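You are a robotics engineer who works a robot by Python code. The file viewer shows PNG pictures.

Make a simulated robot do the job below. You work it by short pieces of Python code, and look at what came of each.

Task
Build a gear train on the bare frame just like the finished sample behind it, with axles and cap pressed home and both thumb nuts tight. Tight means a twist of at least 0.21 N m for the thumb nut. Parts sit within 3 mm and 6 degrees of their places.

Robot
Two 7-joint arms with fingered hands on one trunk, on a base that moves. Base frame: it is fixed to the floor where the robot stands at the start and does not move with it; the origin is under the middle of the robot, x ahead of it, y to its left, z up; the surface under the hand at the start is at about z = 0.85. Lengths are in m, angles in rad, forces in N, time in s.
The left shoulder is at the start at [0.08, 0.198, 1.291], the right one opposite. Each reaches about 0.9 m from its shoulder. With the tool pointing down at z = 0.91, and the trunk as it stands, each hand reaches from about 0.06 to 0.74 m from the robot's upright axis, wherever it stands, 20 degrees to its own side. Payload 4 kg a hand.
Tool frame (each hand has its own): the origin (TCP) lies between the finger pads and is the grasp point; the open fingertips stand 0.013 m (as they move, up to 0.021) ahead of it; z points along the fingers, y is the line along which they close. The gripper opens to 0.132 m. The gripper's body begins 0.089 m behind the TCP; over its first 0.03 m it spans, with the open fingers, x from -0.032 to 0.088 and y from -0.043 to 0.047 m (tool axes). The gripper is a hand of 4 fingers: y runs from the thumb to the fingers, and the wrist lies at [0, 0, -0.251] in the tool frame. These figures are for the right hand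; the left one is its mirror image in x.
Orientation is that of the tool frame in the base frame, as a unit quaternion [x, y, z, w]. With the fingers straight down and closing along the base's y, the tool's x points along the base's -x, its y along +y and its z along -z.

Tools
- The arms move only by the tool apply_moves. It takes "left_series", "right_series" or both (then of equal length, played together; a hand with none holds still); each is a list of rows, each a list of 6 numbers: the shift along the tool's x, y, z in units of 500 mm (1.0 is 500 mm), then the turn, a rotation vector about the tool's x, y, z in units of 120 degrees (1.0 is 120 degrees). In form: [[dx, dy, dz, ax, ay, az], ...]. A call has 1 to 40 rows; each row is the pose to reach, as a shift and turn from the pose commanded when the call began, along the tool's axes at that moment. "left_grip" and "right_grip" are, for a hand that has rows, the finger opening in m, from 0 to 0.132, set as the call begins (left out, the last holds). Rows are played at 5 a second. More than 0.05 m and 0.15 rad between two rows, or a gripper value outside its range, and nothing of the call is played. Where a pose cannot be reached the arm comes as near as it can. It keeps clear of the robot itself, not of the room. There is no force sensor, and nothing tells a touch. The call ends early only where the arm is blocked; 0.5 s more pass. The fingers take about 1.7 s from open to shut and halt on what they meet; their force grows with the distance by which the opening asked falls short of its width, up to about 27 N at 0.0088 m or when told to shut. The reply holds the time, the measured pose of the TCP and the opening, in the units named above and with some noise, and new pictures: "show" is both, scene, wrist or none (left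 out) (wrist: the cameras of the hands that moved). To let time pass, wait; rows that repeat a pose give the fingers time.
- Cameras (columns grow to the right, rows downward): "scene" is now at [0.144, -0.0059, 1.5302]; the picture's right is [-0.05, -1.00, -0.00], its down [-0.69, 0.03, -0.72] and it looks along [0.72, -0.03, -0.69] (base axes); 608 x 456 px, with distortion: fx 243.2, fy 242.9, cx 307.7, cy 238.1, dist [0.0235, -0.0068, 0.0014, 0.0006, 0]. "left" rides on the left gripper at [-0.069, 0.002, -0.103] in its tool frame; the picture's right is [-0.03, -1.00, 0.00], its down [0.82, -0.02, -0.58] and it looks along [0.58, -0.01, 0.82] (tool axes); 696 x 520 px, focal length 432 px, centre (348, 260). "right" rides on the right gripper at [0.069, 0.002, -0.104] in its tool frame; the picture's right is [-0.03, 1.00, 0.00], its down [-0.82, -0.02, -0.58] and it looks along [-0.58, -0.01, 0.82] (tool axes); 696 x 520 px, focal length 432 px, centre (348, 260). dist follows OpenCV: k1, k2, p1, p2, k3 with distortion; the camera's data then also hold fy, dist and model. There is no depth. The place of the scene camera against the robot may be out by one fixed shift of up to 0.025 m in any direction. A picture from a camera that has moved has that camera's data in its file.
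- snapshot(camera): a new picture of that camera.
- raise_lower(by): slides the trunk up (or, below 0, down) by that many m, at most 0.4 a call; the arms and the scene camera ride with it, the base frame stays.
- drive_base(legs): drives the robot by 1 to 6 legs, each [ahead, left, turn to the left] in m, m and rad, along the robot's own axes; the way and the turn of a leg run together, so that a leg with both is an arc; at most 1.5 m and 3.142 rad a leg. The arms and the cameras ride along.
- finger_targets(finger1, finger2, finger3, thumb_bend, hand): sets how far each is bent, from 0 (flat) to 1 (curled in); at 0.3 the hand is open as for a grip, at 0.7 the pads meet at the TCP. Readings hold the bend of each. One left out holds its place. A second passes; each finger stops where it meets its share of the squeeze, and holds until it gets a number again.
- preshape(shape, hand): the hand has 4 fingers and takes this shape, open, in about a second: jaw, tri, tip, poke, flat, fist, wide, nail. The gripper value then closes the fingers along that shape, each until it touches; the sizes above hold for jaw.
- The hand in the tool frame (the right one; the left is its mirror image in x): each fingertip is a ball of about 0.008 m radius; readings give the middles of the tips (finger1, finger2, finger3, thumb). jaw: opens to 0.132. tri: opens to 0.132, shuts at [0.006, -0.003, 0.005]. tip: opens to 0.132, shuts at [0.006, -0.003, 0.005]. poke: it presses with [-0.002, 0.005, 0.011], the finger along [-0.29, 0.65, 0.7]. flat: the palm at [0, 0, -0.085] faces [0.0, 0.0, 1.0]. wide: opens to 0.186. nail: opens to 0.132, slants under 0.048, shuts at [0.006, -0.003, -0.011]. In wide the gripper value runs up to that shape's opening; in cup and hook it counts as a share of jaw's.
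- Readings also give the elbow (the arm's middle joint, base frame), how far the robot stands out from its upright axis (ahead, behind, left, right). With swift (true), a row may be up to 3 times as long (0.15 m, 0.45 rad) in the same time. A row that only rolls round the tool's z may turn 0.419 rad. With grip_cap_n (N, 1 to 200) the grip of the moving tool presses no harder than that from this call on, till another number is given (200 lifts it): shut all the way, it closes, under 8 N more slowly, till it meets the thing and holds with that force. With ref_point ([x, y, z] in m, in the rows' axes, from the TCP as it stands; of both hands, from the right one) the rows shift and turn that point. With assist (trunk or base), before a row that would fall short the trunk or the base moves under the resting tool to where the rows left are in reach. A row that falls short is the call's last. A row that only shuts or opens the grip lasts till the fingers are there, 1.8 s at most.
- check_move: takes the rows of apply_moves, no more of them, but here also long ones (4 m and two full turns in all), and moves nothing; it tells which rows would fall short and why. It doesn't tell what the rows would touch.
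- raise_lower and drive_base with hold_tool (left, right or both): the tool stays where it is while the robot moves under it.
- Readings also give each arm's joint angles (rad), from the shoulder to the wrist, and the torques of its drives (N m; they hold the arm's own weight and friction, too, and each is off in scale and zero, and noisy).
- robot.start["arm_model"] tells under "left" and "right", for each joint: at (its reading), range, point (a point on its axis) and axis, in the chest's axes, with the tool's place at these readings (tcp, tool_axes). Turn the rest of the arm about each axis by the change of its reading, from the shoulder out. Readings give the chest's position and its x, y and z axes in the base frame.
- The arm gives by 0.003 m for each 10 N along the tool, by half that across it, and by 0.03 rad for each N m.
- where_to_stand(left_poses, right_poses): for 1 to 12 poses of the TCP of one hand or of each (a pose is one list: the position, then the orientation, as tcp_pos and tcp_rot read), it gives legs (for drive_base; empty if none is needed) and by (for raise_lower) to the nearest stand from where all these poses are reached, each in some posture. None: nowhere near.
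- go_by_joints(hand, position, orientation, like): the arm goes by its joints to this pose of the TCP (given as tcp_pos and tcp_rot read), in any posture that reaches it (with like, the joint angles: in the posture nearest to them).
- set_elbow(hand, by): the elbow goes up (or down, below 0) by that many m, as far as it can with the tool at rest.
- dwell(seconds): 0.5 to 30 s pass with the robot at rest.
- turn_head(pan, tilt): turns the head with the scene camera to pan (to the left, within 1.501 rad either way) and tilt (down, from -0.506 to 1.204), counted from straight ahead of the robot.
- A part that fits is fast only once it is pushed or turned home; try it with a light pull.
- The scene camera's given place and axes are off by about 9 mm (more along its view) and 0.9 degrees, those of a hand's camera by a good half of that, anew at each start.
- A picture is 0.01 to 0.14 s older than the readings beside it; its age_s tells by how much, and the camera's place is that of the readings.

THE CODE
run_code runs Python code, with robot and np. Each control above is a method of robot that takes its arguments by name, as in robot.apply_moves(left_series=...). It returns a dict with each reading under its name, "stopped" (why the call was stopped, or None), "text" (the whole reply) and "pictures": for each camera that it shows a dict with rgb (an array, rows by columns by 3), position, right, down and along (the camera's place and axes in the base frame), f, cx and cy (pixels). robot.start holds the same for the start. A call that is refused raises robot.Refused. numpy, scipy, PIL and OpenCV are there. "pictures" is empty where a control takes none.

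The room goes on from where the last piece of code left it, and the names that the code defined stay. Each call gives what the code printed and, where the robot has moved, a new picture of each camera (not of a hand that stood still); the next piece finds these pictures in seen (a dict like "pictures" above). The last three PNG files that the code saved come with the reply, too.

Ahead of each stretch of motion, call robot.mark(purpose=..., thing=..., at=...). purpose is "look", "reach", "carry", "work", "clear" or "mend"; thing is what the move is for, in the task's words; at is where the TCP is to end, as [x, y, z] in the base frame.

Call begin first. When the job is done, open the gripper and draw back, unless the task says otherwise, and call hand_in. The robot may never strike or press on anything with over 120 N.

Request:
begin()

```text
The code runs in /workdir/runs/start0.
time: 0.0
left_tcp_pos: [0.5436, 0.1965, 0.9871]
left_tcp_rot: [0.0, 1.0, 0.0, 0.001]
left_grip_width: 0.1322
left_shape: jaw
left_bend: [0.3, 0.3, 0.3, 0.3]
left_fingertips: [[-0.0183, 0.0741, 0.0048], [0.0183, 0.0736, 0.0053], [0.0177, -0.0737, 0.0046], [-0.0181, -0.0744, 0.0047]]
left_joint angles: [0.0, 0.002, 1.433, 0.599, 1.943, 2.756, -2.768]
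left_joint torques: [-0.42, 13.3, 13.78, 6.35, -0.04, -0.15, -0.03]
left_elbow: [0.2556, 0.1979, 1.1363]
right_tcp_pos: [0.5731, -0.3233, 0.9861]
right_tcp_rot: [-0.001, 1.0, -0.001, 0.0]
right_grip_width: 0.132
right_shape: jaw
right_bend: [0.3, 0.3, 0.3, 0.3]
right_fingertips: [[0.0188, 0.0743, 0.0051], [-0.0173, 0.0732, 0.0059], [-0.0177, -0.0733, 0.0049], [0.0184, -0.0737, 0.0048]]
right_joint angles: [0.25, 0.291, 1.052, 0.721, 1.845, 2.864, 0.023]
right_joint torques: [0.34, 14.25, 12.82, 4.56, -0.05, -0.13, -0.2]
right_elbow: [0.2928, -0.2541, 1.1285]
trunk travel left (down, up): [-0.7, 0.14]
robot x, y, heading: [-0.0039, 0.0017, 0.005]
stands out: [0.639, 0.275, 0.28, 0.406]
chest position: [0.0048, -0.0003, 1.2906]
chest axes: [[1.0, 0.0, -0.0028], [0.0, 1.0, 0.0004], [0.0028, -0.0004, 1.0]]
head pan, tilt: [-0.049, 0.761]
at 0 s; pictures: scene, right, left
```

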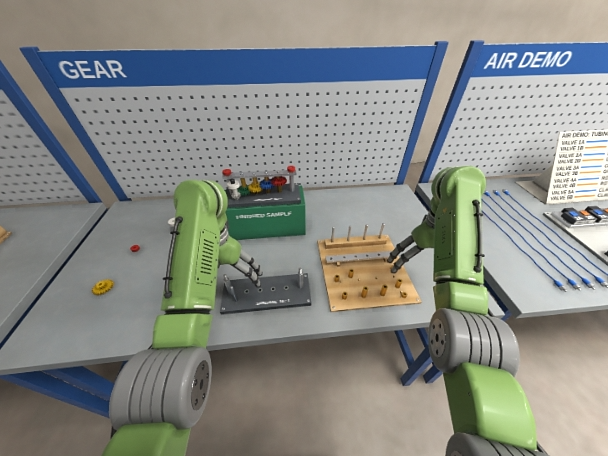

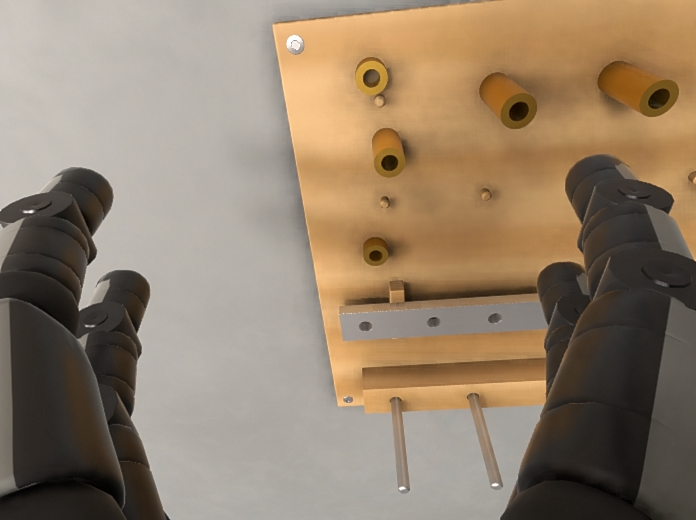

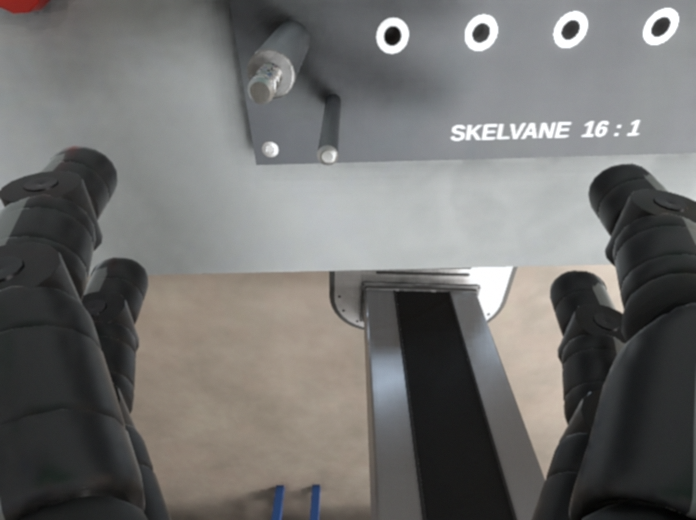

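```python
import numpy as np, cv2
from PIL import Image
S=robot.start
print(S.keys())
for k,v in S.items():
    if k not in('pictures','text'): print(k, v)
for c,p in S['pictures'].items():
    print(c,{k:(v if k!='rgb' else v.shape) for k,v in p.items()})
def crop(img,x0,y0,x1,y1,s,name):
    a=img[y0:y1,x0:x1]
    a=cv2.resize(a,None,fx=s,fy=s,interpolation=cv2.INTER_CUBIC)
    Image.fromarray(a).save(name)
sc=S['pictures']['scene']['rgb']
crop(sc,205,150,325,245,9,'a.png')
crop(sc,300,210,430,320,8,'b.png')
crop(sc,80,190,320,330,4,'c.png')
```

```text
dict_keys(['stopped', 'text', 'time', 'left_tcp_pos', 'left_tcp_rot', 'left_grip_width', 'left_shape', 'left_bend', 'left_fingertips', 'left_joint angles', 'left_joint torques', 'left_elbow', 'right_tcp_pos', 'right_tcp_rot', 'right_grip_width', 'right_shape', 'right_bend', 'right_fingertips', 'right_joint angles', 'right_joint torques', 'right_elbow', 'trunk travel left (down, up)', 'robot x, y, heading', 'stands out', 'chest position', 'chest axes', 'head pan, tilt', 'pictures', 'arm_model'])
stopped None
time 0.0
left_tcp_pos [0.5436, 0.1965, 0.9871]
left_tcp_rot [0.0, 1.0, 0.0, 0.001]
left_grip_width 0.1322
left_shape jaw
left_bend [0.3, 0.3, 0.3, 0.3]
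left_fingertips [[-0.0183, 0.0741, 0.0048], [0.0183, 0.0736, 0.0053], [0.0177, -0.0737, 0.0046], [-0.0181, -0.0744, 0.0047]]
left_joint angles [0.0, 0.002, 1.433, 0.599, 1.943, 2.756, -2.768]
left_joint torques [-0.42, 13.3, 13.78, 6.35, -0.04, -0.15, -0.03]
left_elbow [0.2556, 0.1979, 1.1363]
right_tcp_pos [0.5731, -0.3233, 0.9861]
right_tcp_rot [-0.001, 1.0, -0.001, 0.0]
right_grip_width 0.132
right_shape jaw
right_bend [0.3, 0.3, 0.3, 0.3]
right_fingertips [[0.0188, 0.0743, 0.0051], [-0.0173, 0.0732, 0.0059], [-0.0177, -0.0733, 0.0049], [0.0184, -0.0737, 0.0048]]
right_joint angles [0.25, 0.291, 1.052, 0.721, 1.845, 2.864, 0.023]
right_joint torques [0.34, 14.25, 12.82, 4.56, -0.05, -0.13, -0.2]
right_elbow [0.2928, -0.2541, 1.1285]
trunk travel left (down, up) [-0.7, 0.14]
robot x, y, heading [-0.0039, 0.0017, 0.005]
stands out [0.639, 0.275, 0.28, 0.406]
chest position [0.0048, -0.0003, 1.2906]
chest axes [[1.0, 0.0, -0.0028], [0.0, 1.0, 0.0004], [0.0028, -0.0004, 1.0]]
head pan, tilt [-0.049, 0.761]
arm_model {'left': {'at': [-0.0007, 0.00157, 1.43326, 0.59847, 1.94308, 2.75587, -2.76862], 'range': [[-1.8675, 1.8675], [-1.15192, 2.16421], [-0.45379, 1.65806], [0.03491, 2.56563], [-2.86234, 2.86234], [-2.86234, 2.86234], [-3.00197, 3.00197]], 'point': [[0.0761, 0.1981, 0.1003], [0.0764, 0.198, 0.0003], [0.0771, 0.198, -0.1677], [0.2483, 0.1978, -0.1542], [0.3518, 0.1978, -0.1426], [0.5372, 0.1977, -0.0495], [0.5375, 0.1977, -0.1194]], 'axis': [[-0.0028, 0.0004, 1.0], [-0.0007, -1.0, 0.0004], [-0.0007, -1.0, 0.0004], [-0.0007, -1.0, 0.0004], [-0.8936, 0.0004, -0.4489], [-0.8088, 0.3157, 0.4961], [-0.0048, 0.0005, 1.0]], 'slides': [False, False, False, False, False, False, False], 'tcp': [0.5384, 0.1976, -0.3008], 'tool_axes': [[-1.0, -0.0001, -0.0048], [-0.0001, 1.0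, -0.0005], [0.0048, -0.0005, -1.0]]}, 'right': {'at': [0.25028, 0.29147, 1.05174, 0.71995, 1.84411, 2.86374, 0.02286], 'range': [[-1.8675, 1.8675], [-1.15192, 2.16421], [-0.45379, 1.65806], [0.03491, 2.56563], [-2.86234, 2.86234], [-2.86234, 2.86234], [-3.00197, 3.00197]], 'point': [[0.0761, -0.197, 0.1005], [0.0764, -0.197, 0.0004], [0.1236, -0.2091, -0.1603], [0.29, -0.2516, -0.1626], [0.3898, -0.2771, -0.1479], [0.5667, -0.3223, -0.0493], [0.567, -0.3223, -0.1193]], 'axis': [[0.0028, -0.0004, -1.0], [-0.2476, -0.9689, -0.0003], [-0.2476, -0.9689, -0.0003], [-0.2476, -0.9689, -0.0003], [0.8524, -0.218, 0.4753], [0.8682, 0.0196, -0.4958], [0.0051, -0.0002, -1.0]], 'slides': [False, False, False, False, False, False, False], 'tcp': [0.5679, -0.3224, -0.3006], 'tool_axes': [[-1.0, 0.0001, -0.0051], [0.0001, 1.0, -0.0002], [0.0051, -0.0002, -1.0]]}}
scene {'position': array([ 0.144 , -0.0059,  1.5302]), 'right': array([-4.820e-02, -9.988e-01, -2.000e-04]), 'down': array([-0.6903,  0.0335, -0.7227]), 'along': array([ 0.7219, -0.0347, -0.6911]), 'f': 243.2, 'cx': 307.7, 'cy': 238.1, 'fy': 242.9, 'dist': array([ 0.0235, -0.0068,  0.0014,  0.0006,  0.    ]), 'model': 'radial', 'age_s': 0.063, 'rgb': (456, 608, 3)}
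right {'position': array([ 0.5046, -0.3211,  1.09  ]), 'right': array([2.670e-02, 9.997e-01, 4.000e-04]), 'down': array([ 0.8162, -0.0221,  0.5773]), 'along': array([ 0.5772, -0.015 , -0.8164]), 'f': 432.2, 'cx': 348.0, 'cy': 260.0, 'age_s': 0.07, 'rgb': (520, 696, 3)}
left {'position': array([0.6133, 0.1989, 1.0907]), 'right': array([ 2.600e-02, -9.997e-01, -7.000e-04]), 'down': array([-0.8165, -0.0216,  0.5771]), 'along': array([-0.5769, -0.0143, -0.8167]), 'f': 432.2, 'cx': 348.0, 'cy': 260.0, 'age_s': 0.079, 'rgb': (520, 696, 3)}
at 0 s; pictures: a.png, b.png, c.png
```

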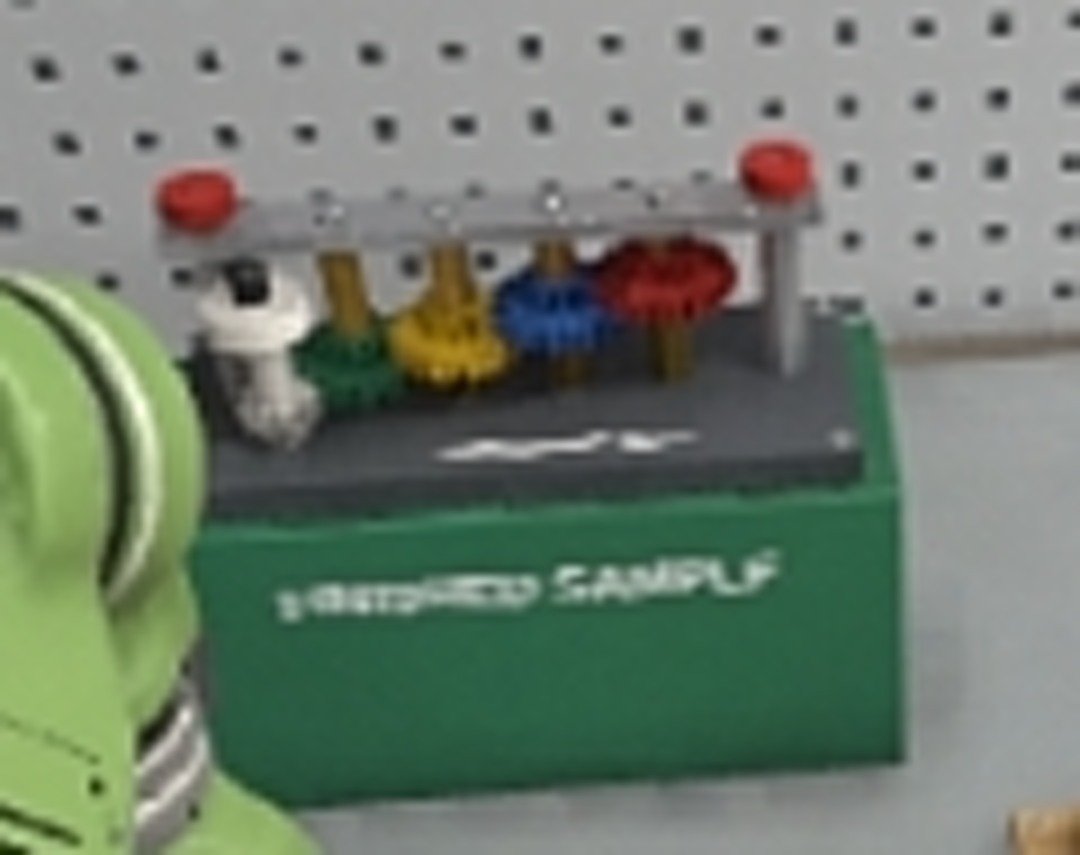

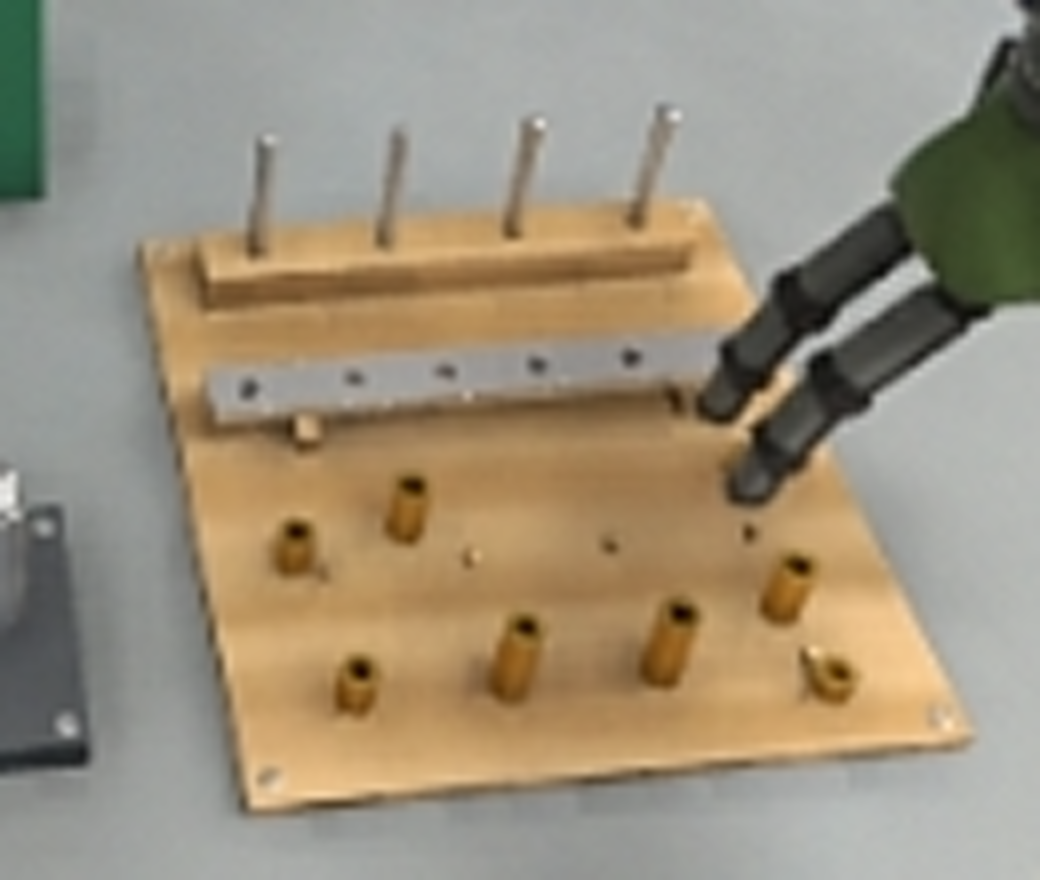

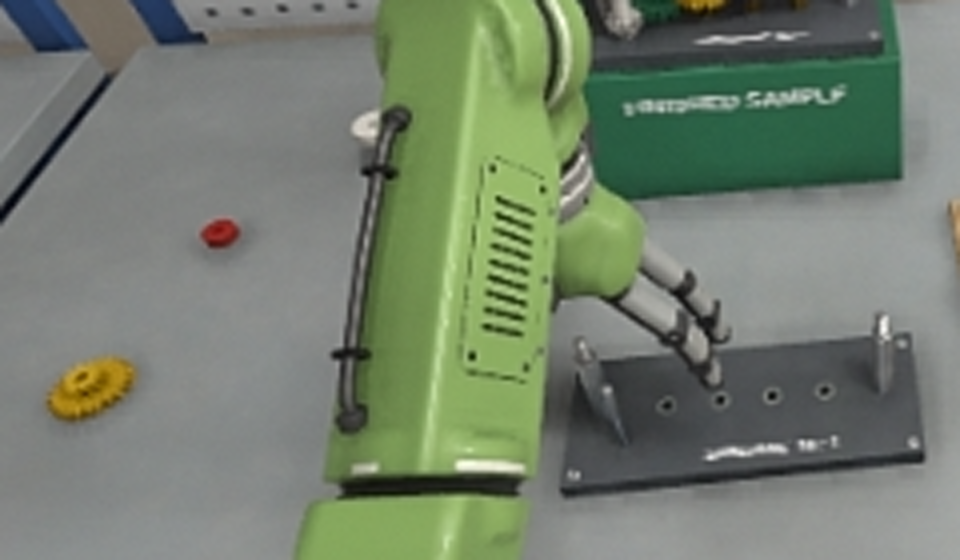

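```python
from scipy.spatial.transform import Rotation as Rot
np.set_printoptions(precision=4,suppress=True,linewidth=160)
def camR(p): return np.array([p['right'],p['down'],p['along']]).T
def Kof(p): return np.array([[p['f'],0,p['cx']],[0,p.get('fy',p['f']),p['cy']],[0,0,1.]])
def ray(p,u,v):
    if 'dist' in p:
        n=cv2.undistortPoints(np.array([[[u,v]]],float),Kof(p),np.array(p['dist'],float))[0,0]
    else: n=[(u-p['cx'])/p['f'],(v-p['cy'])/p['f']]
    d=camR(p)@np.array([n[0],n[1],1.]); return d/np.linalg.norm(d)
def onz(p,u,v,z):
    d=ray(p,u,v); o=np.array(p['position']); return o+d*(z-o[2])/d[2]
def proj(p,X):
    X=np.atleast_2d(np.array(X,float)); c=(X-np.array(p['position']))@camR(p)
    if 'dist' in p:
        return cv2.projectPoints(c,np.zeros(3),np.zeros(3),Kof(p),np.array(p['dist'],float))[0][:,0]
    return np.stack([p['cx']+p['f']*c[:,0]/c[:,2],p['cy']+p['f']*c[:,1]/c[:,2]],1)
def tri(obs):
    A=np.zeros((3,3));b=np.zeros(3)
    for p,u,v in obs:
        d=ray(p,u,v);M=np.eye(3)-np.outer(d,d);A+=M;b+=M@np.array(p['position'])
    X=np.linalg.solve(A,b)
    return X,[np.round(proj(p,X)[0]-[u,v],1) for p,u,v in obs]
P0=S['pictures']
s,l,r=P0['scene'],P0['left'],P0['right']
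def cs(x,y): return 80+(x+.5)/4-.5,190+(y+.5)/4-.5
def bs(x,y): return 300+(x+.5)/8-.5,210+(y+.5)/8-.5
def as_(x,y): return 205+(x+.5)/9-.5,150+(y+.5)/9-.5
for a,b in zip([(667,405),(721,400),(772,396),(825,391)],[(393,36),(481,32),(570,29),(661,26)]):
    print('hole',tri([(s,*cs(*a)),(l,*b)]), onz(l,*b,0.862))
print('post top',tri([(s,*cs(581,344)),(l,261,91)]))
print('pin top',tri([(s,*cs(608,392)),(l,328,155)]))
print('screw',tri([(s,*cs(574,475)),(l,270,149)]))
print('board screw',tri([(s,*bs(941,717)),(r,295,44)]))
print('board screw2',tri([(s,*bs(694,209)),(r,348,399)]))
print('axle4',tri([(s,*bs(669,113)),(r,404,489)]))
print('axle3',tri([(s,*bs(535,123)),(r,497,486)]))
print('sp',tri([(s,*bs(835,672)),(r,371,77)]))
print('sp',tri([(s,*bs(797,565)),(r,390,162)]))
print('sp',tri([(s,*bs(681,612)),(r,518,111)]))
print('sp',tri([(s,*bs(526,627)),(r,659,98)]))
print('cap',tri([(s,*bs(631,357)),(r,433,321)]))
print('yellow',onz(s,*cs(91,390),.855),'nut',onz(s,*cs(220,234),.855),'white',onz(s,*cs(370,127),.87))
print('box',onz(s,*as_(903,762),.85),onz(s,*as_(310,808),.85))
```

```text
hole (array([0.588 , 0.172 , 0.8819]), [array([-2.3,  0.9]), array([16.4, -7.2])]) [0.5823 0.1769 0.862 ]
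hole (array([0.5913, 0.1317, 0.8773]), [array([-2.5,  1.6]), array([ 20.5, -10.5])]) [0.5851 0.1356 0.862 ]
hole (array([0.5937, 0.0913, 0.8742]), [array([-2.2,  1.9]), array([ 22.3, -12.1])]) [0.5875 0.094  0.862 ]
hole (array([0.5965, 0.049 , 0.8718]), [array([-2.1,  2.3]), array([ 26.1, -13.9])]) [0.5898 0.0518 0.862 ]
post top (array([0.5845, 0.2157, 0.9711]), [array([-2.1,  0.1]), array([20.7, -4.7])])
pin top (array([0.5584, 0.1981, 0.947 ]), [array([-2.4,  0.4]), array([18.4, -5.3])])
screw (array([0.5338, 0.2311, 0.881 ]), [array([-1.9,  0.1]), array([10. , -2.4])])
board screw (array([ 0.5307, -0.3463,  0.8972]), [array([-1.4, -0.8]), array([-8.4, -7.8])])
board screw2 (array([ 0.7993, -0.3331,  0.8845]), [array([-1.2,  3.3]), array([-5.4, 17.2])])
axle4 (array([ 0.7855, -0.2991,  0.9603]), [array([-1.8,  3. ]), array([-8.4, 19.6])])
axle3 (array([ 0.7821, -0.2402,  0.9604]), [array([-1.3,  2.9]), array([-5. , 18.7])])
sp (array([ 0.5449, -0.3132,  0.9038]), [array([-0.2, -0.2]), array([-1. , -1.5])])
sp (array([ 0.5752, -0.305 ,  0.9256]), [array([0.4, 0.6]), array([2.4, 5. ])])
sp (array([ 0.5573, -0.2563,  0.9232]), [array([0.5, 0.8]), array([2.5, 6.2])])
sp (array([ 0.5566, -0.1993,  0.9167]), [array([0.5, 1.1]), array([2.5, 8.4])])
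cap (array([ 0.6923, -0.2753,  0.9053]), [array([-0. ,  2.6]), array([-0.1, 15.2])])
yellow [0.6501 0.6454 0.855 ] nut [0.8268 0.6235 0.855 ] white [0.9638 0.5262 0.87  ]
box [ 0.8782 -0.0296  0.85  ] [0.8609 0.2362 0.85  ]
at 0 s; pictures: none, as the robot has not moved
```

```python
rs=[robot.snapshot(camera='right') for i in range(6)]
print(rs[0].keys()); print(rs[0]['text'])
for x in rs:
    p=x['pictures']['right']; print(x.get('time'),x.get('right_tcp_pos'),x.get('right_tcp_rot'),p['position'],p['along'],p['right'])
print([m for m in dir(robot) if not m.startswith('_')])
im=np.mean([x['pictures']['right']['rgb'].astype(float) for x in rs],0).astype(np.uint8)
crop(im,260,0,696,300,3,'a.png')
```

```text
dict_keys(['stopped', 'text', 'taken', 'pictures'])
taken
None None None [ 0.5046 -0.3211  1.09  ] [ 0.5772 -0.015  -0.8164] [0.0267 0.9997 0.0004]
None None None [ 0.5046 -0.3211  1.09  ] [ 0.5772 -0.015  -0.8164] [0.0267 0.9997 0.0004]
None None None [ 0.5046 -0.3211  1.09  ] [ 0.5772 -0.015  -0.8164] [0.0267 0.9997 0.0004]
None None None [ 0.5046 -0.3211  1.09  ] [ 0.5772 -0.015  -0.8164] [0.0267 0.9997 0.0004]
None None None [ 0.5046 -0.3211  1.09  ] [ 0.5772 -0.015  -0.8164] [0.0267 0.9997 0.0004]
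None None None [ 0.5046 -0.3211  1.09  ] [ 0.5772 -0.015  -0.8164] [0.0267 0.9997 0.0004]
['Refused', 'start']
at 0 s; pictures: a.png
```

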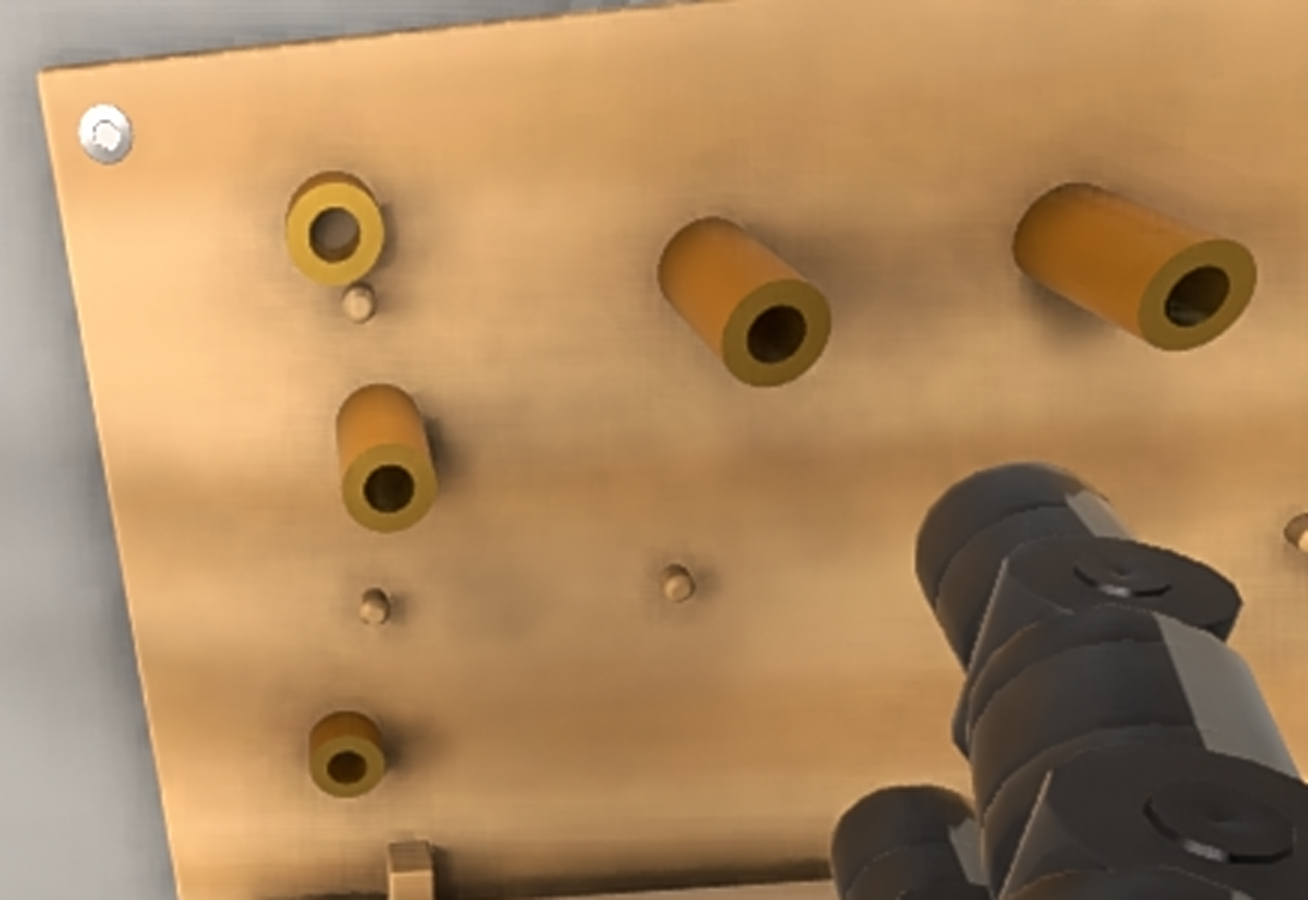

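```python
from scipy.optimize import least_squares
AM=S['arm_model']
def T(R=np.eye(3),p=(0,0,0)):
    M=np.eye(4);M[:3,:3]=R;M[:3,3]=p;return M
def rv(v): return Rot.from_rotvec(np.array(v,float)).as_matrix()
def Rz(d): return rv([0,0,np.radians(d)])
def Ry(d): return rv([0,np.radians(d),0])
def Rx(d): return rv([np.radians(d),0,0])
DOWN=np.diag([-1.,1,-1])
def fk(h,q,pts=False):
    m=AM[h];M=np.eye(4);P=[];A=[]
    for i in range(7):
        a=np.array(m['axis'][i]);a=a/np.linalg.norm(a);p=np.array(m['point'][i])
        P.append(M[:3,:3]@p+M[:3,3]);A.append(M[:3,:3]@a)
        R=rv(a*(q[i]-m['at'][i]));M=M@T(R,p-R@p)
    M=M@T(np.array(m['tool_axes']).T,m['tcp'])
    return (M,np.array(P),np.array(A)) if pts else M
def chestT(x): return T(np.array(x['chest axes']).T,x['chest position'])
def ik(h,Tb,q0,C):
    Tc=np.linalg.inv(C)@Tb;rg=np.array(AM[h]['range']);q0=np.clip(np.array(q0,float),rg[:,0]+.011,rg[:,1]-.011)
    def f(q):
        M=fk(h,q);return np.r_[(M[:3,3]-Tc[:3,3])*100,Rot.from_matrix(M[:3,:3]@Tc[:3,:3].T).as_rotvec()*20,(q-q0)*.02]
    o=least_squares(f,q0,bounds=(rg[:,0]+.01,rg[:,1]-.01));return o.x,np.linalg.norm(o.fun[:3])*10,np.degrees(np.linalg.norm(o.fun[3:6])/20)
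def poseT(x,h): return T(Rot.from_quat(x[h+'_tcp_rot']).as_matrix(),x[h+'_tcp_pos'])
C0=chestT(S)
for h in('left','right'):
    print(h,(C0@fk(h,S[h+'_joint angles']))[:3,3],S[h+'_tcp_pos'])
def pose7(p,R): return [float(v) for v in np.r_[p,Rot.from_matrix(R).as_quat()]]
for nm,h,p,R in [('axle4','right',[.785,-.3,.94],DOWN),('axle1','right',[.775,-.125,.94],DOWN),('hole1','right',[.585,.177,.93],DOWN),('yellow','left',[.64,.63,.88],Rz(200)@DOWN),('crank','left',[.94,.51,.9],Rz(200)@DOWN)]:
    print(nm,robot.where_to_stand(**{h+'_poses':[pose7(p,R)]})['text'])
    for dx in (0,.1,.15,.2,.3):
        C=C0.copy();C[0,3]+=dx
        q0=np.array(S[h+'_joint angles']); 
        if h=='left': q0[6]=.5
        print('   ',dx,*ik(h,T(R,p),q0,C))
```

```text
left [0.5425 0.1977 0.9886] [0.5436, 0.1965, 0.9871]
right [ 0.572  -0.3222  0.9885] [0.5731, -0.3233, 0.9861]
axle4 legs: [[0.225, 0.0, 0.0]]
by: 0.0
    0 [ 0.1448  1.4175 -0.2112  0.3287  2.6543  1.6282  0.9389] 29.05643197744852 9.909442343972463
    0.1 [0.1684 0.9402 0.2927 0.5245 2.3703 2.1911 0.6313] 0.0009429194854044093 0.00020601235638141707
    0.15 [0.1833 0.5996 0.5854 0.7299 2.1789 2.4713 0.425 ] 0.00038434057019776167 3.1977059174864054e-05
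    0.2 [0.201  0.3344 0.8034 0.8716 2.0005 2.6908 0.2289] 0.00016896196168611504 3.6645321957024835e-05
    0.3 [ 0.2489 -0.2109  1.2974  0.9718  1.854   2.8523  0.0345] 0.0001782879849659575 2.9704728023825e-05
axle1 legs: [[0.225, 0.0, 0.0]]
by: 0.0
    0 [-0.1039  1.4181 -0.2112  0.3287  2.636   1.6717  1.1693] 23.338112968049533 8.044170018099026
    0.1 [-0.1212  0.8303  0.375   0.6143  2.3042  2.2945  0.8549] 0.000741648453306762 0.00012077894500701238
    0.15 [-0.1322  0.5346  0.5995  0.8292  2.0975  2.5753  0.6591] 0.000383493269733017 4.077094006856845e-05
    0.2 [-0.1454  0.2859  0.7892  0.9789  1.8701  2.8351  0.445 ] 0.0002042183501439121 6.31002620977736e-05
    0.3 [-0.1817 -0.3037  1.3662  0.9958  1.854   2.8523  0.4651] 0.00023355474539007832 4.102297726013892e-05
hole1 legs: [[0.15, 0.075, 0.0]]
by: 0.0
    0 [-0.639   1.1179  0.0845  0.4562  2.4589  2.0384  1.5273] 0.002016452903858955 0.0005420391877634158
    0.1 [-0.7475  0.57    0.4906  0.8995  2.1033  2.5681  1.2802] 0.0005661879353376421 8.236656491949462e-05
    0.15 [-0.8135  0.4371  0.5135  1.1073  1.8553  2.8509  1.0982] 0.0005596907516422216 0.000128758510926756
    0.2 [-0.8889  0.2     0.8278  1.0305  1.854   2.8523  1.1723] 0.0002521466582001525 0.00010009240542970783
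    0.3 [-1.0721 -0.1381  1.1766  1.0197  1.854   2.8523  1.3555] 0.00028234325427474775 0.0001002681041947373
yellow legs: [[0.225, 0.075, 0.0]]
by: 0.0
    0 [ 0.6583  1.3276 -0.2121  0.3293  2.7079  1.4939  0.8277] 32.76387255846889 10.718999383318026
    0.1 [ 0.7555  1.3219 -0.2113  0.3293  2.6149  1.7209  0.6375] 1.2913325486354323 0.4495980034780639
    0.15 [0.8132 0.7768 0.4644 0.3837 2.4857 1.9889 0.4507] 0.0009006422035531716 0.00022789076780460032
    0.2 [0.8779 0.5223 0.7295 0.4513 2.4212 2.1057 0.3215] 0.0004793392089925416 0.00010114017169898096
    0.3 [1.0312 0.1668 1.0548 0.5637 2.3419 2.2366 0.0889] 0.00021278275858619861 6.413645101434486e-05
crank legs: [[0.375, 0.225, 0.0]]
by: 0.0
    0 [ 0.3429  1.3347 -0.2121  0.3346  2.8523  0.9962  1.3213] 145.64005501012656 34.64746694246622
    0.1 [ 0.3903  1.3476 -0.212   0.3294  2.8071  1.2144  1.195 ] 86.62186299177358 24.730604672168774
    0.15 [ 0.4149  1.3532 -0.212   0.3293  2.7633  1.3428  1.1266] 62.167920845035916 19.07273642165965
    0.2 [ 0.4425  1.3569 -0.212   0.3294  2.7144  1.4769  1.05  ] 40.50102794370463 13.167841968094235
    0.3 [ 0.5095  1.3546 -0.2118  0.3293  2.6029  1.7478  0.8716] 3.2626538183672777 1.1419001147857732
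at 0 s; pictures: scene
```

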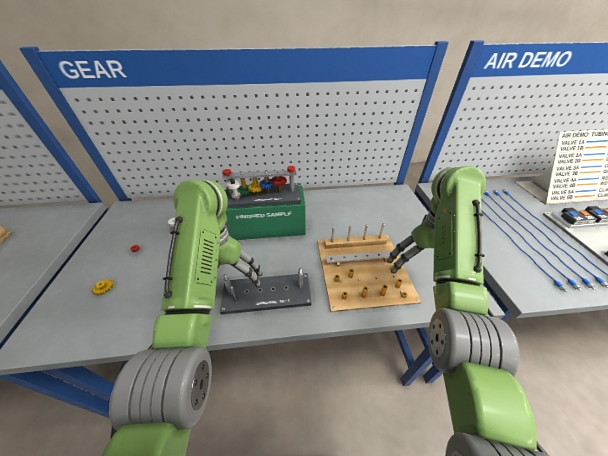

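```python
LOG=[];PICS=[]
def keep(name,cams,rd,n=3):
    out={}
    for c in cams:
        ps=[robot.snapshot(camera=c)['pictures'][c] for i in range(n)]
        p=dict(ps[-1]);p['rgb']=np.round(np.mean([q['rgb'].astype(float) for q in ps],0)).astype(np.uint8)
        p['cam']=c;p['name']=name;p['rd']={k:v for k,v in rd.items() if k not in('pictures','text','arm_model')}
        V[name+'_'+c[0]]=p;out[c]=p
    return out
V={}
keep('p0',['scene','left','right'],S)
robot.mark(purpose='reach',thing='axles',at=[0.573,-0.323,1.106])
rd=robot.raise_lower(by=0.12);print(rd['text']);LOG.append(rd)
keep('p1',['scene','left','right'],rd)
for k in V: print(k,V[k]['position'],V[k]['along'])
```

```text
time: 2.0
left_tcp_pos: [0.5452, 0.1956, 1.1062]
left_tcp_rot: [0.0, 1.0, 0.0, 0.0]
left_grip_width: 0.1322
left_shape: jaw
left_bend: [0.3, 0.3, 0.3, 0.3]
left_fingertips: [[-0.0183, 0.0741, 0.0048], [0.0183, 0.0736, 0.0053], [0.0177, -0.0737, 0.0046], [-0.0181, -0.0744, 0.0047]]
left_joint angles: [-0.002, 0.005, 1.459, 0.567, 1.948, 2.751, -2.763]
left_joint torques: [-0.13, 13.15, 13.52, 6.3, -0.17, -0.05, 0.02]
left_elbow: [0.2522, 0.1988, 1.2559]
right_tcp_pos: [0.5729, -0.3224, 1.1053]
right_tcp_rot: [-0.001, 1.0, -0.001, -0.001]
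right_grip_width: 0.132
right_shape: jaw
right_bend: [0.3, 0.3, 0.3, 0.3]
right_fingertips: [[0.0188, 0.0743, 0.0051], [-0.0173, 0.0732, 0.0059], [-0.0177, -0.0733, 0.0049], [0.0184, -0.0737, 0.0048]]
right_joint angles: [0.251, 0.291, 1.082, 0.688, 1.85, 2.857, 0.028]
right_joint torques: [0.12, 14.62, 12.74, 4.45, -0.09, -0.07, -0.16]
right_elbow: [0.2937, -0.2524, 1.2447]
trunk travel left (down, up): [-0.82, 0.02]
robot x, y, heading: [-0.0039, 0.0017, 0.005]
stands out: [0.64, 0.275, 0.28, 0.406]
chest position: [0.0041, -0.0008, 1.4062]
chest axes: [[1.0, 0.0, -0.003], [0.0, 1.0, 0.0004], [0.003, -0.0004, 1.0]]
head pan, tilt: [-0.049, 0.761]
p0_s [ 0.144  -0.0059  1.5302] [ 0.7219 -0.0347 -0.6911]
p0_l [0.6133 0.1989 1.0907] [-0.5769 -0.0143 -0.8167]
p0_r [ 0.5046 -0.3211  1.09  ] [ 0.5772 -0.015  -0.8164]
p1_s [ 0.1446 -0.0059  1.6453] [ 0.7218 -0.0347 -0.6912]
p1_l [0.6144 0.1998 1.2089] [-0.5792 -0.0146 -0.8151]
p1_r [ 0.5053 -0.3212  1.21  ] [ 0.5744 -0.0135 -0.8184]
at 2 s; pictures: scene, right, left
```

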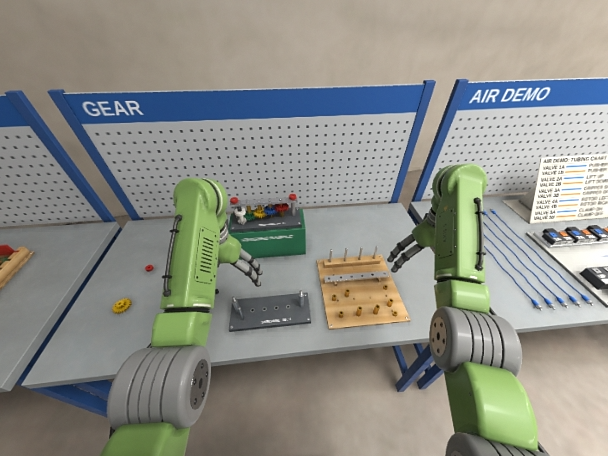

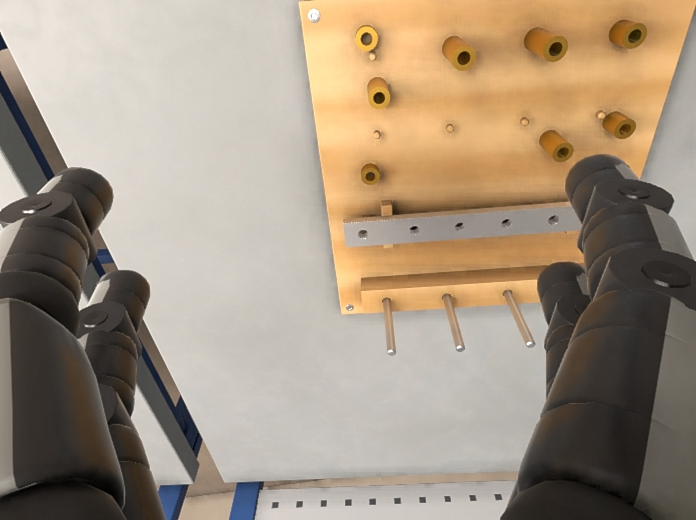

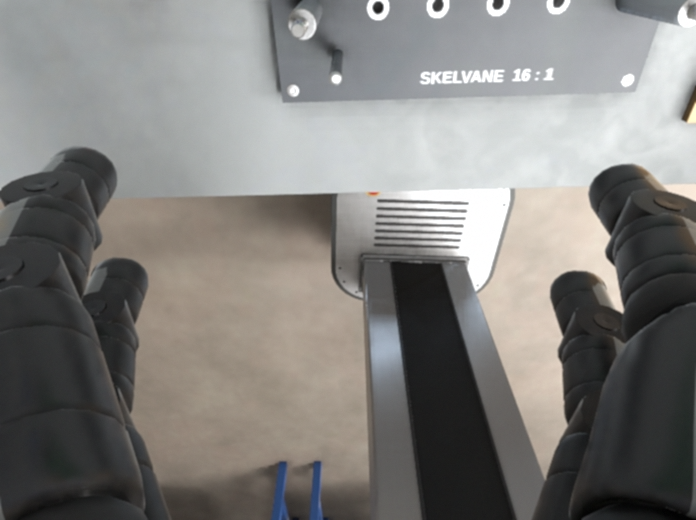

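```python
CMD={'left':T(DOWN,[0.5443,0.196,1.1065]),'right':T(DOWN,[0.573,-0.323,1.106])}
RD=rd
def interp(A,B,t):
    w=Rot.from_matrix(B[:3,:3]@A[:3,:3].T).as_rotvec()
    return T(rv(w*t)@A[:3,:3],A[:3,3]*(1-t)+B[:3,3]*t)
def dist(A,B): return np.linalg.norm(A[:3,3]-B[:3,3]),np.linalg.norm(Rot.from_matrix(B[:3,:3]@A[:3,:3].T).as_rotvec())
def seg(A,B,v=0.04,w=0.13,n=None):
    d,a=dist(A,B)
    if n is None: n=max(1,int(np.ceil(max(d/v,a/w)-1e-6)))
    return [interp(A,B,(i+1)/n) for i in range(n)]
def path(h,ways):
    out=[];A=CMD[h]
    for wv in ways:
        if isinstance(wv,tuple): B,kw=wv
        else: B,kw=wv,{}
        out+=seg(A,B,**kw);A=B
    return out
def torows(h,poses):
    Ai=np.linalg.inv(CMD[h]);rows=[];prev=np.zeros(3)
    for P in poses:
        D=Ai@P;w=Rot.from_matrix(D[:3,:3]).as_rotvec();n=np.linalg.norm(w)
        if n>1e-6:
            alt=w*(n-2*np.pi)/n
            if np.linalg.norm(alt-prev)<np.linalg.norm(w-prev): w=alt
        prev=w
        rows.append([float(x) for x in np.r_[D[:3,3]/0.5,w/np.radians(120)]])
    return rows
def status(rd,hs):
    for h in hs:
        M=poseT(rd,h);e=(M[:3,3]-CMD[h][:3,3])*1000;er=Rot.from_matrix(M[:3,:3]@CMD[h][:3,:3].T).as_rotvec()
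        print(f"t={rd['time']} {h} pos",M[:3,3],'err mm',np.round(e,1),'rot err deg',np.round(np.degrees(er),2),'grip',rd[h+'_grip_width'],'stop',rd['stopped'])
        print('    q',rd[h+'_joint angles'],'tau',rd[h+'_joint torques'])
def play(left=None,right=None,quiet=False,**kw):
    global RD
    d={k:list(v) for k,v in(('left',left),('right',right)) if v}
    n=max(len(v) for v in d.values())
    for h in d:
        d[h]+= [d[h][-1]]*(n-len(d[h])); kw[h+'_series']=torows(h,d[h])
    rd=robot.apply_moves(**kw);RD=rd;LOG.append(rd)
    for h in d: CMD[h]=d[h][-1].copy()
    if not quiet: status(rd,d)
    if rd['stopped']: print('STOPPED',rd['text'][:600])
    return rd
def chk(h,poses):
    r=robot.check_move(**{h+'_series':torows(h,poses)});print(r['text'])
def az(a,tilt=0,h='left'):
    # camera facing azimuth a (deg), fingers leaning forward by tilt
    return Rz(a)@Ry(-tilt)@(Rz(180) if h=='left' else np.eye(3))@DOWN
A1=T(az(-90),[0.575,0.20,1.09]);A2=T(az(0,25),[0.66,0.17,1.09])
pp=path('left',[A1,A2]);print(len(pp));chk('left',pp)
robot.mark(purpose='look',thing='finished sample',at=[0.66,0.17,1.09])
rd=play(left=path('left',[A1]));keep('p2',['left','scene'],rd)
print(rd['text'])
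```

```text
26
every row is in reach
left fingertips at the last pose, as now bent (base frame): [[0.644, 0.097, 1.079], [0.677, 0.097, 1.094], [0.677, 0.245, 1.094], [0.644, 0.245, 1.079]]
t=5.1 left pos [0.5753 0.2013 1.0905] err mm [0.3 1.3 0.5] rot err deg [0.08 0.08 0.  ] grip 0.1322 stop None
    q [0.007, 0.157, 1.159, 0.677, 2.049, 2.634, -1.1] tau [-0.42, 14.36, 13.82, 5.76, -0.05, -0.17, -0.01]
time: 5.1
left_tcp_pos: [0.5753, 0.2013, 1.0905]
left_tcp_rot: [0.707, -0.707, -0.001, 0.0]
left_grip_width: 0.1322
left_shape: jaw
left_bend: [0.3, 0.3, 0.3, 0.3]
left_fingertips: [[-0.0183, 0.0741, 0.0048], [0.0183, 0.0736, 0.0053], [0.0177, -0.0737, 0.0046], [-0.0181, -0.0744, 0.0047]]
left_joint angles: [0.007, 0.157, 1.159, 0.677, 2.049, 2.634, -1.1]
left_joint torques: [-0.42, 14.36, 13.82, 5.76, -0.05, -0.17, -0.01]
left_elbow: [0.2784, 0.1966, 1.2525]
right_tcp_pos: [0.573, -0.322, 1.1057]
right_tcp_rot: [-0.001, 1.0, -0.001, -0.001]
right_grip_width: 0.132
right_shape: jaw
right_bend: [0.3, 0.3, 0.3, 0.3]
right_fingertips: [[0.0188, 0.0743, 0.0051], [-0.0173, 0.0732, 0.0059], [-0.0177, -0.0733, 0.0049], [0.0184, -0.0737, 0.0048]]
right_joint angles: [0.25, 0.286, 0.997, 0.768, 1.89, 2.815, 0.068]
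right_joint torques: [0.54, 13.92, 12.77, 4.49, -0.12, -0.08, -0.23]
right_elbow: [0.2932, -0.2522, 1.2505]
left joints allow a turn about the tool's z of: [2.094, -4.189]
trunk travel left (down, up): [-0.816, 0.024]
robot x, y, heading: [-0.0039, 0.0017, 0.005]
stands out: [0.659, 0.275, 0.296, 0.406]
chest position: [0.0054, -0.0009, 1.4243]
chest axes: [[1.0, 0.0, -0.0032], [0.0, 1.0, 0.0003], [0.0032, -0.0003, 1.0]]
head pan, tilt: [-0.049, 0.761]
at 5 s; pictures: scene, left
```

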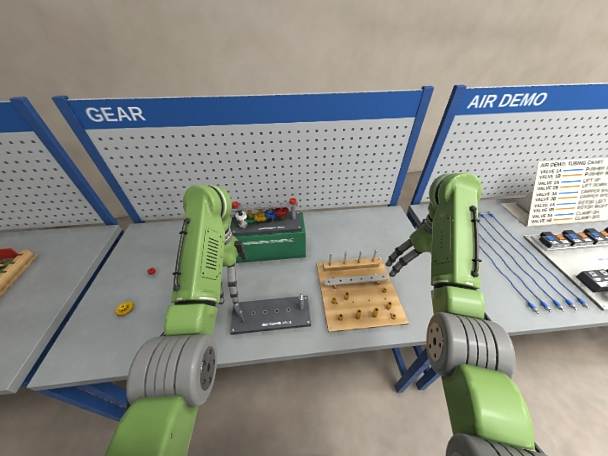

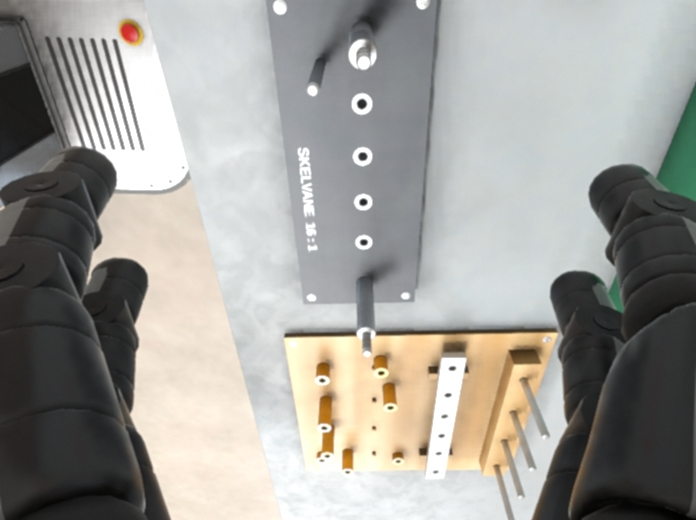

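```python
A2=T(az(-8,28),[0.73,0.15,1.06])
pp=path('left',[A2]);chk('left',pp)
rd=play(left=pp);keep('p3',['left','scene'],rd,n=5)
im=V['p3_l']['rgb'][::-1,::-1]
crop(im,0,0,696,520,2,'a.png')
```

```text
every row is in reach
left fingertips at the last pose, as now bent (base frame): [[0.705, 0.08, 1.048], [0.736, 0.075, 1.065], [0.757, 0.222, 1.065], [0.725, 0.226, 1.048]]
t=8.1 left pos [0.7289 0.1513 1.0591] err mm [-1.1  1.3 -0.9] rot err deg [ 0.03  0.04 -0.15] grip 0.1322 stop None
    q [-0.056, 0.511, 0.358, 1.096, 2.628, 1.78, 0.935] tau [-0.76, 17.77, 13.14, 6.71, -0.07, -0.47, -0.05]
at 8 s; pictures: scene, left, a.png
```

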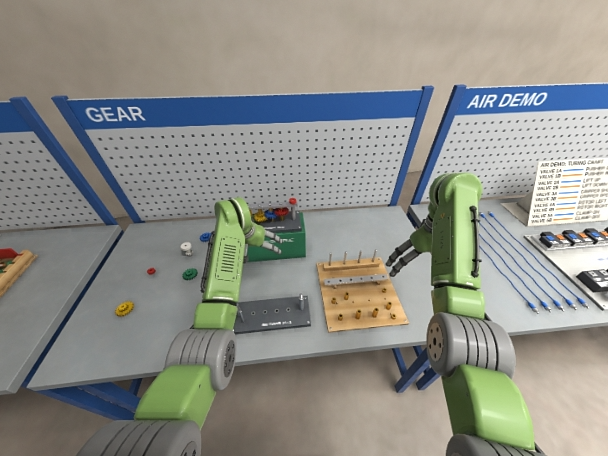

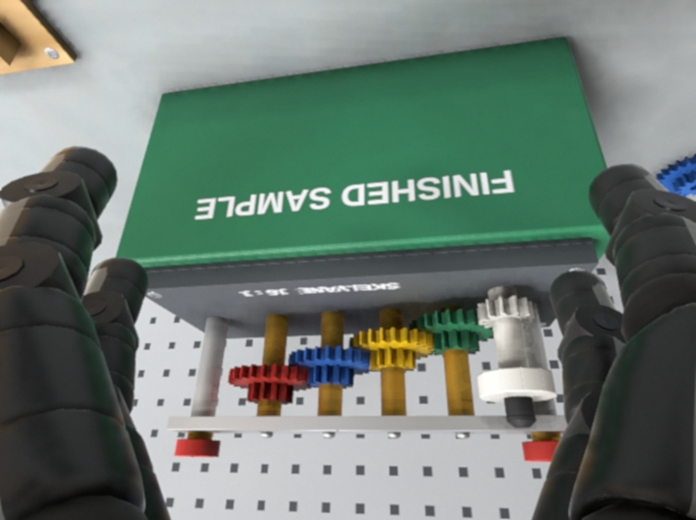

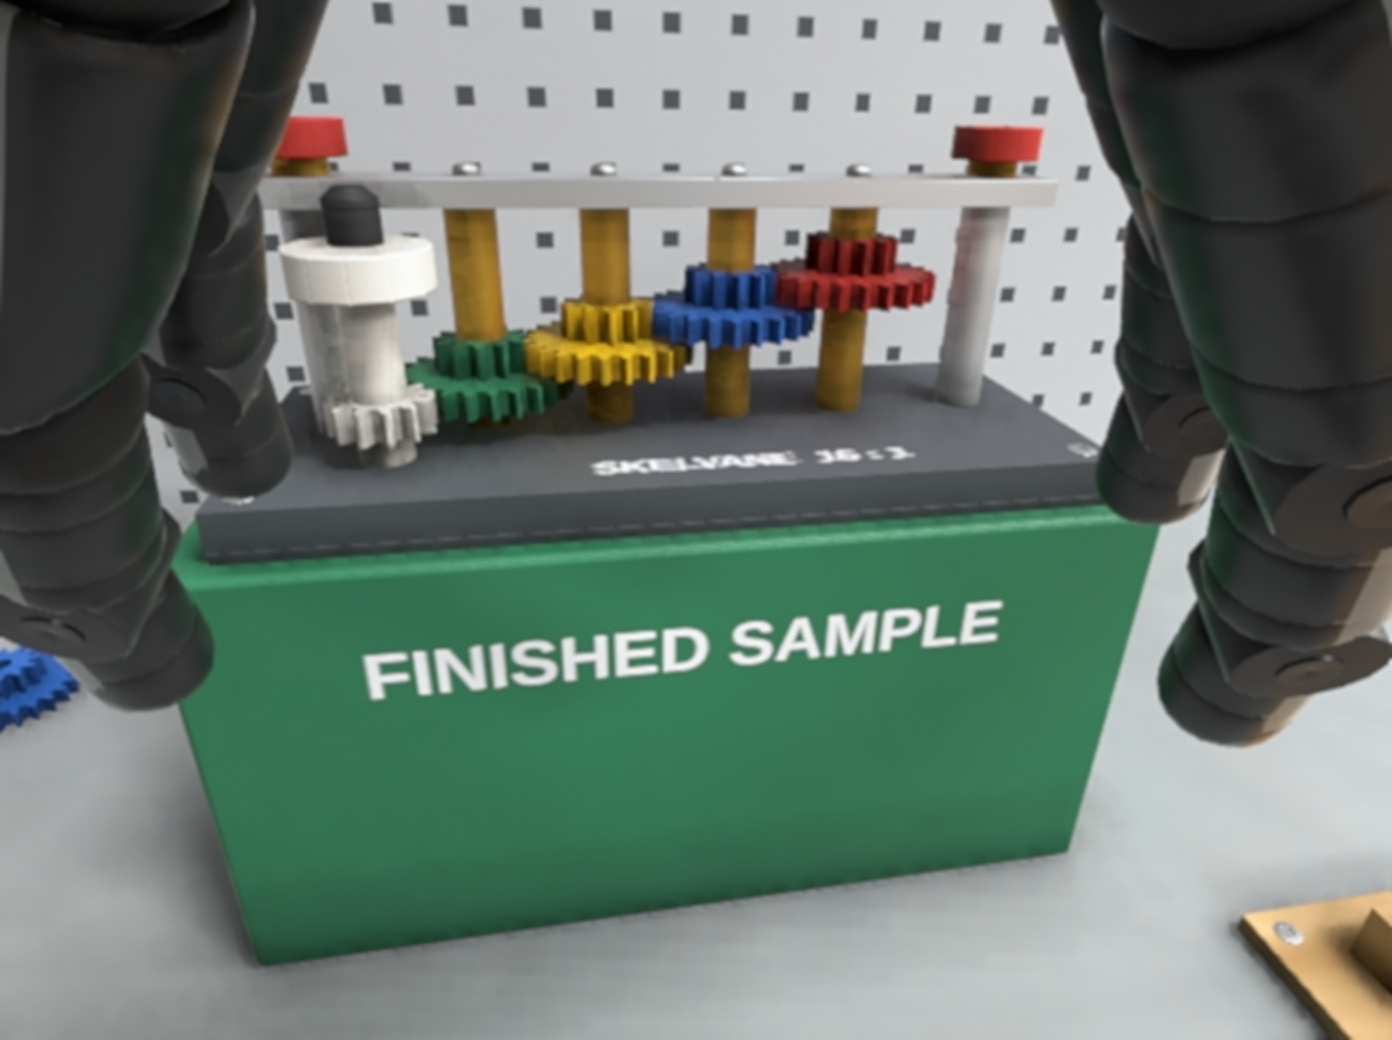

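```python
def zoom(key,x0,y0,x1,y1,s,name,marks=None,gamma=1.0,grid=10,flip=False):
    img=V[key]['rgb'] if isinstance(key,str) else key
    a=img[y0:y1,x0:x1]
    if gamma!=1: a=(255*(a/255.)**gamma).astype(np.uint8)
    a=np.ascontiguousarray(cv2.resize(a,None,fx=s,fy=s,interpolation=cv2.INTER_CUBIC))
    f=lambda u,v:(int(round((u-x0+.5)*s-.5)),int(round((v-y0+.5)*s-.5)))
    if grid:
        for u in range((x0//grid+1)*grid,x1,grid):
            x=f(u,0)[0];cv2.line(a,(x,0),(x,8),(255,0,255),1)
            if (u//grid)%2==0: cv2.putText(a,str(u),(x-12,20),0,.4,(255,0,255),1)
        for v in range((y0//grid+1)*grid,y1,grid):
            y=f(0,v)[1];cv2.line(a,(0,y),(8,y),(255,0,255),1)
            if (v//grid)%2==0: cv2.putText(a,str(v),(10,y+4),0,.4,(255,0,255),1)
    for m in (marks or []):
        if len(m)==2 and np.ndim(m[0])==0: cv2.drawMarker(a,f(*m),(0,255,0),cv2.MARKER_CROSS,9,1)
        else:
            pts,col=m
            for q in np.atleast_2d(pts):
                if np.all(np.abs(q)<5000): cv2.circle(a,f(*q),1,col,-1)
    if flip: a=a[::-1,::-1]
    if name: Image.fromarray(a).save(name)
    return a
zoom('p3_l',350,270,580,470,6,'a.png',gamma=.7)
zoom('p3_l',160,270,390,470,6,'b.png',gamma=.7)
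zoom('p3_s',100,210,260,340,7,'c.png')
```

```text
at 8 s; pictures: a.png, b.png, c.png
```

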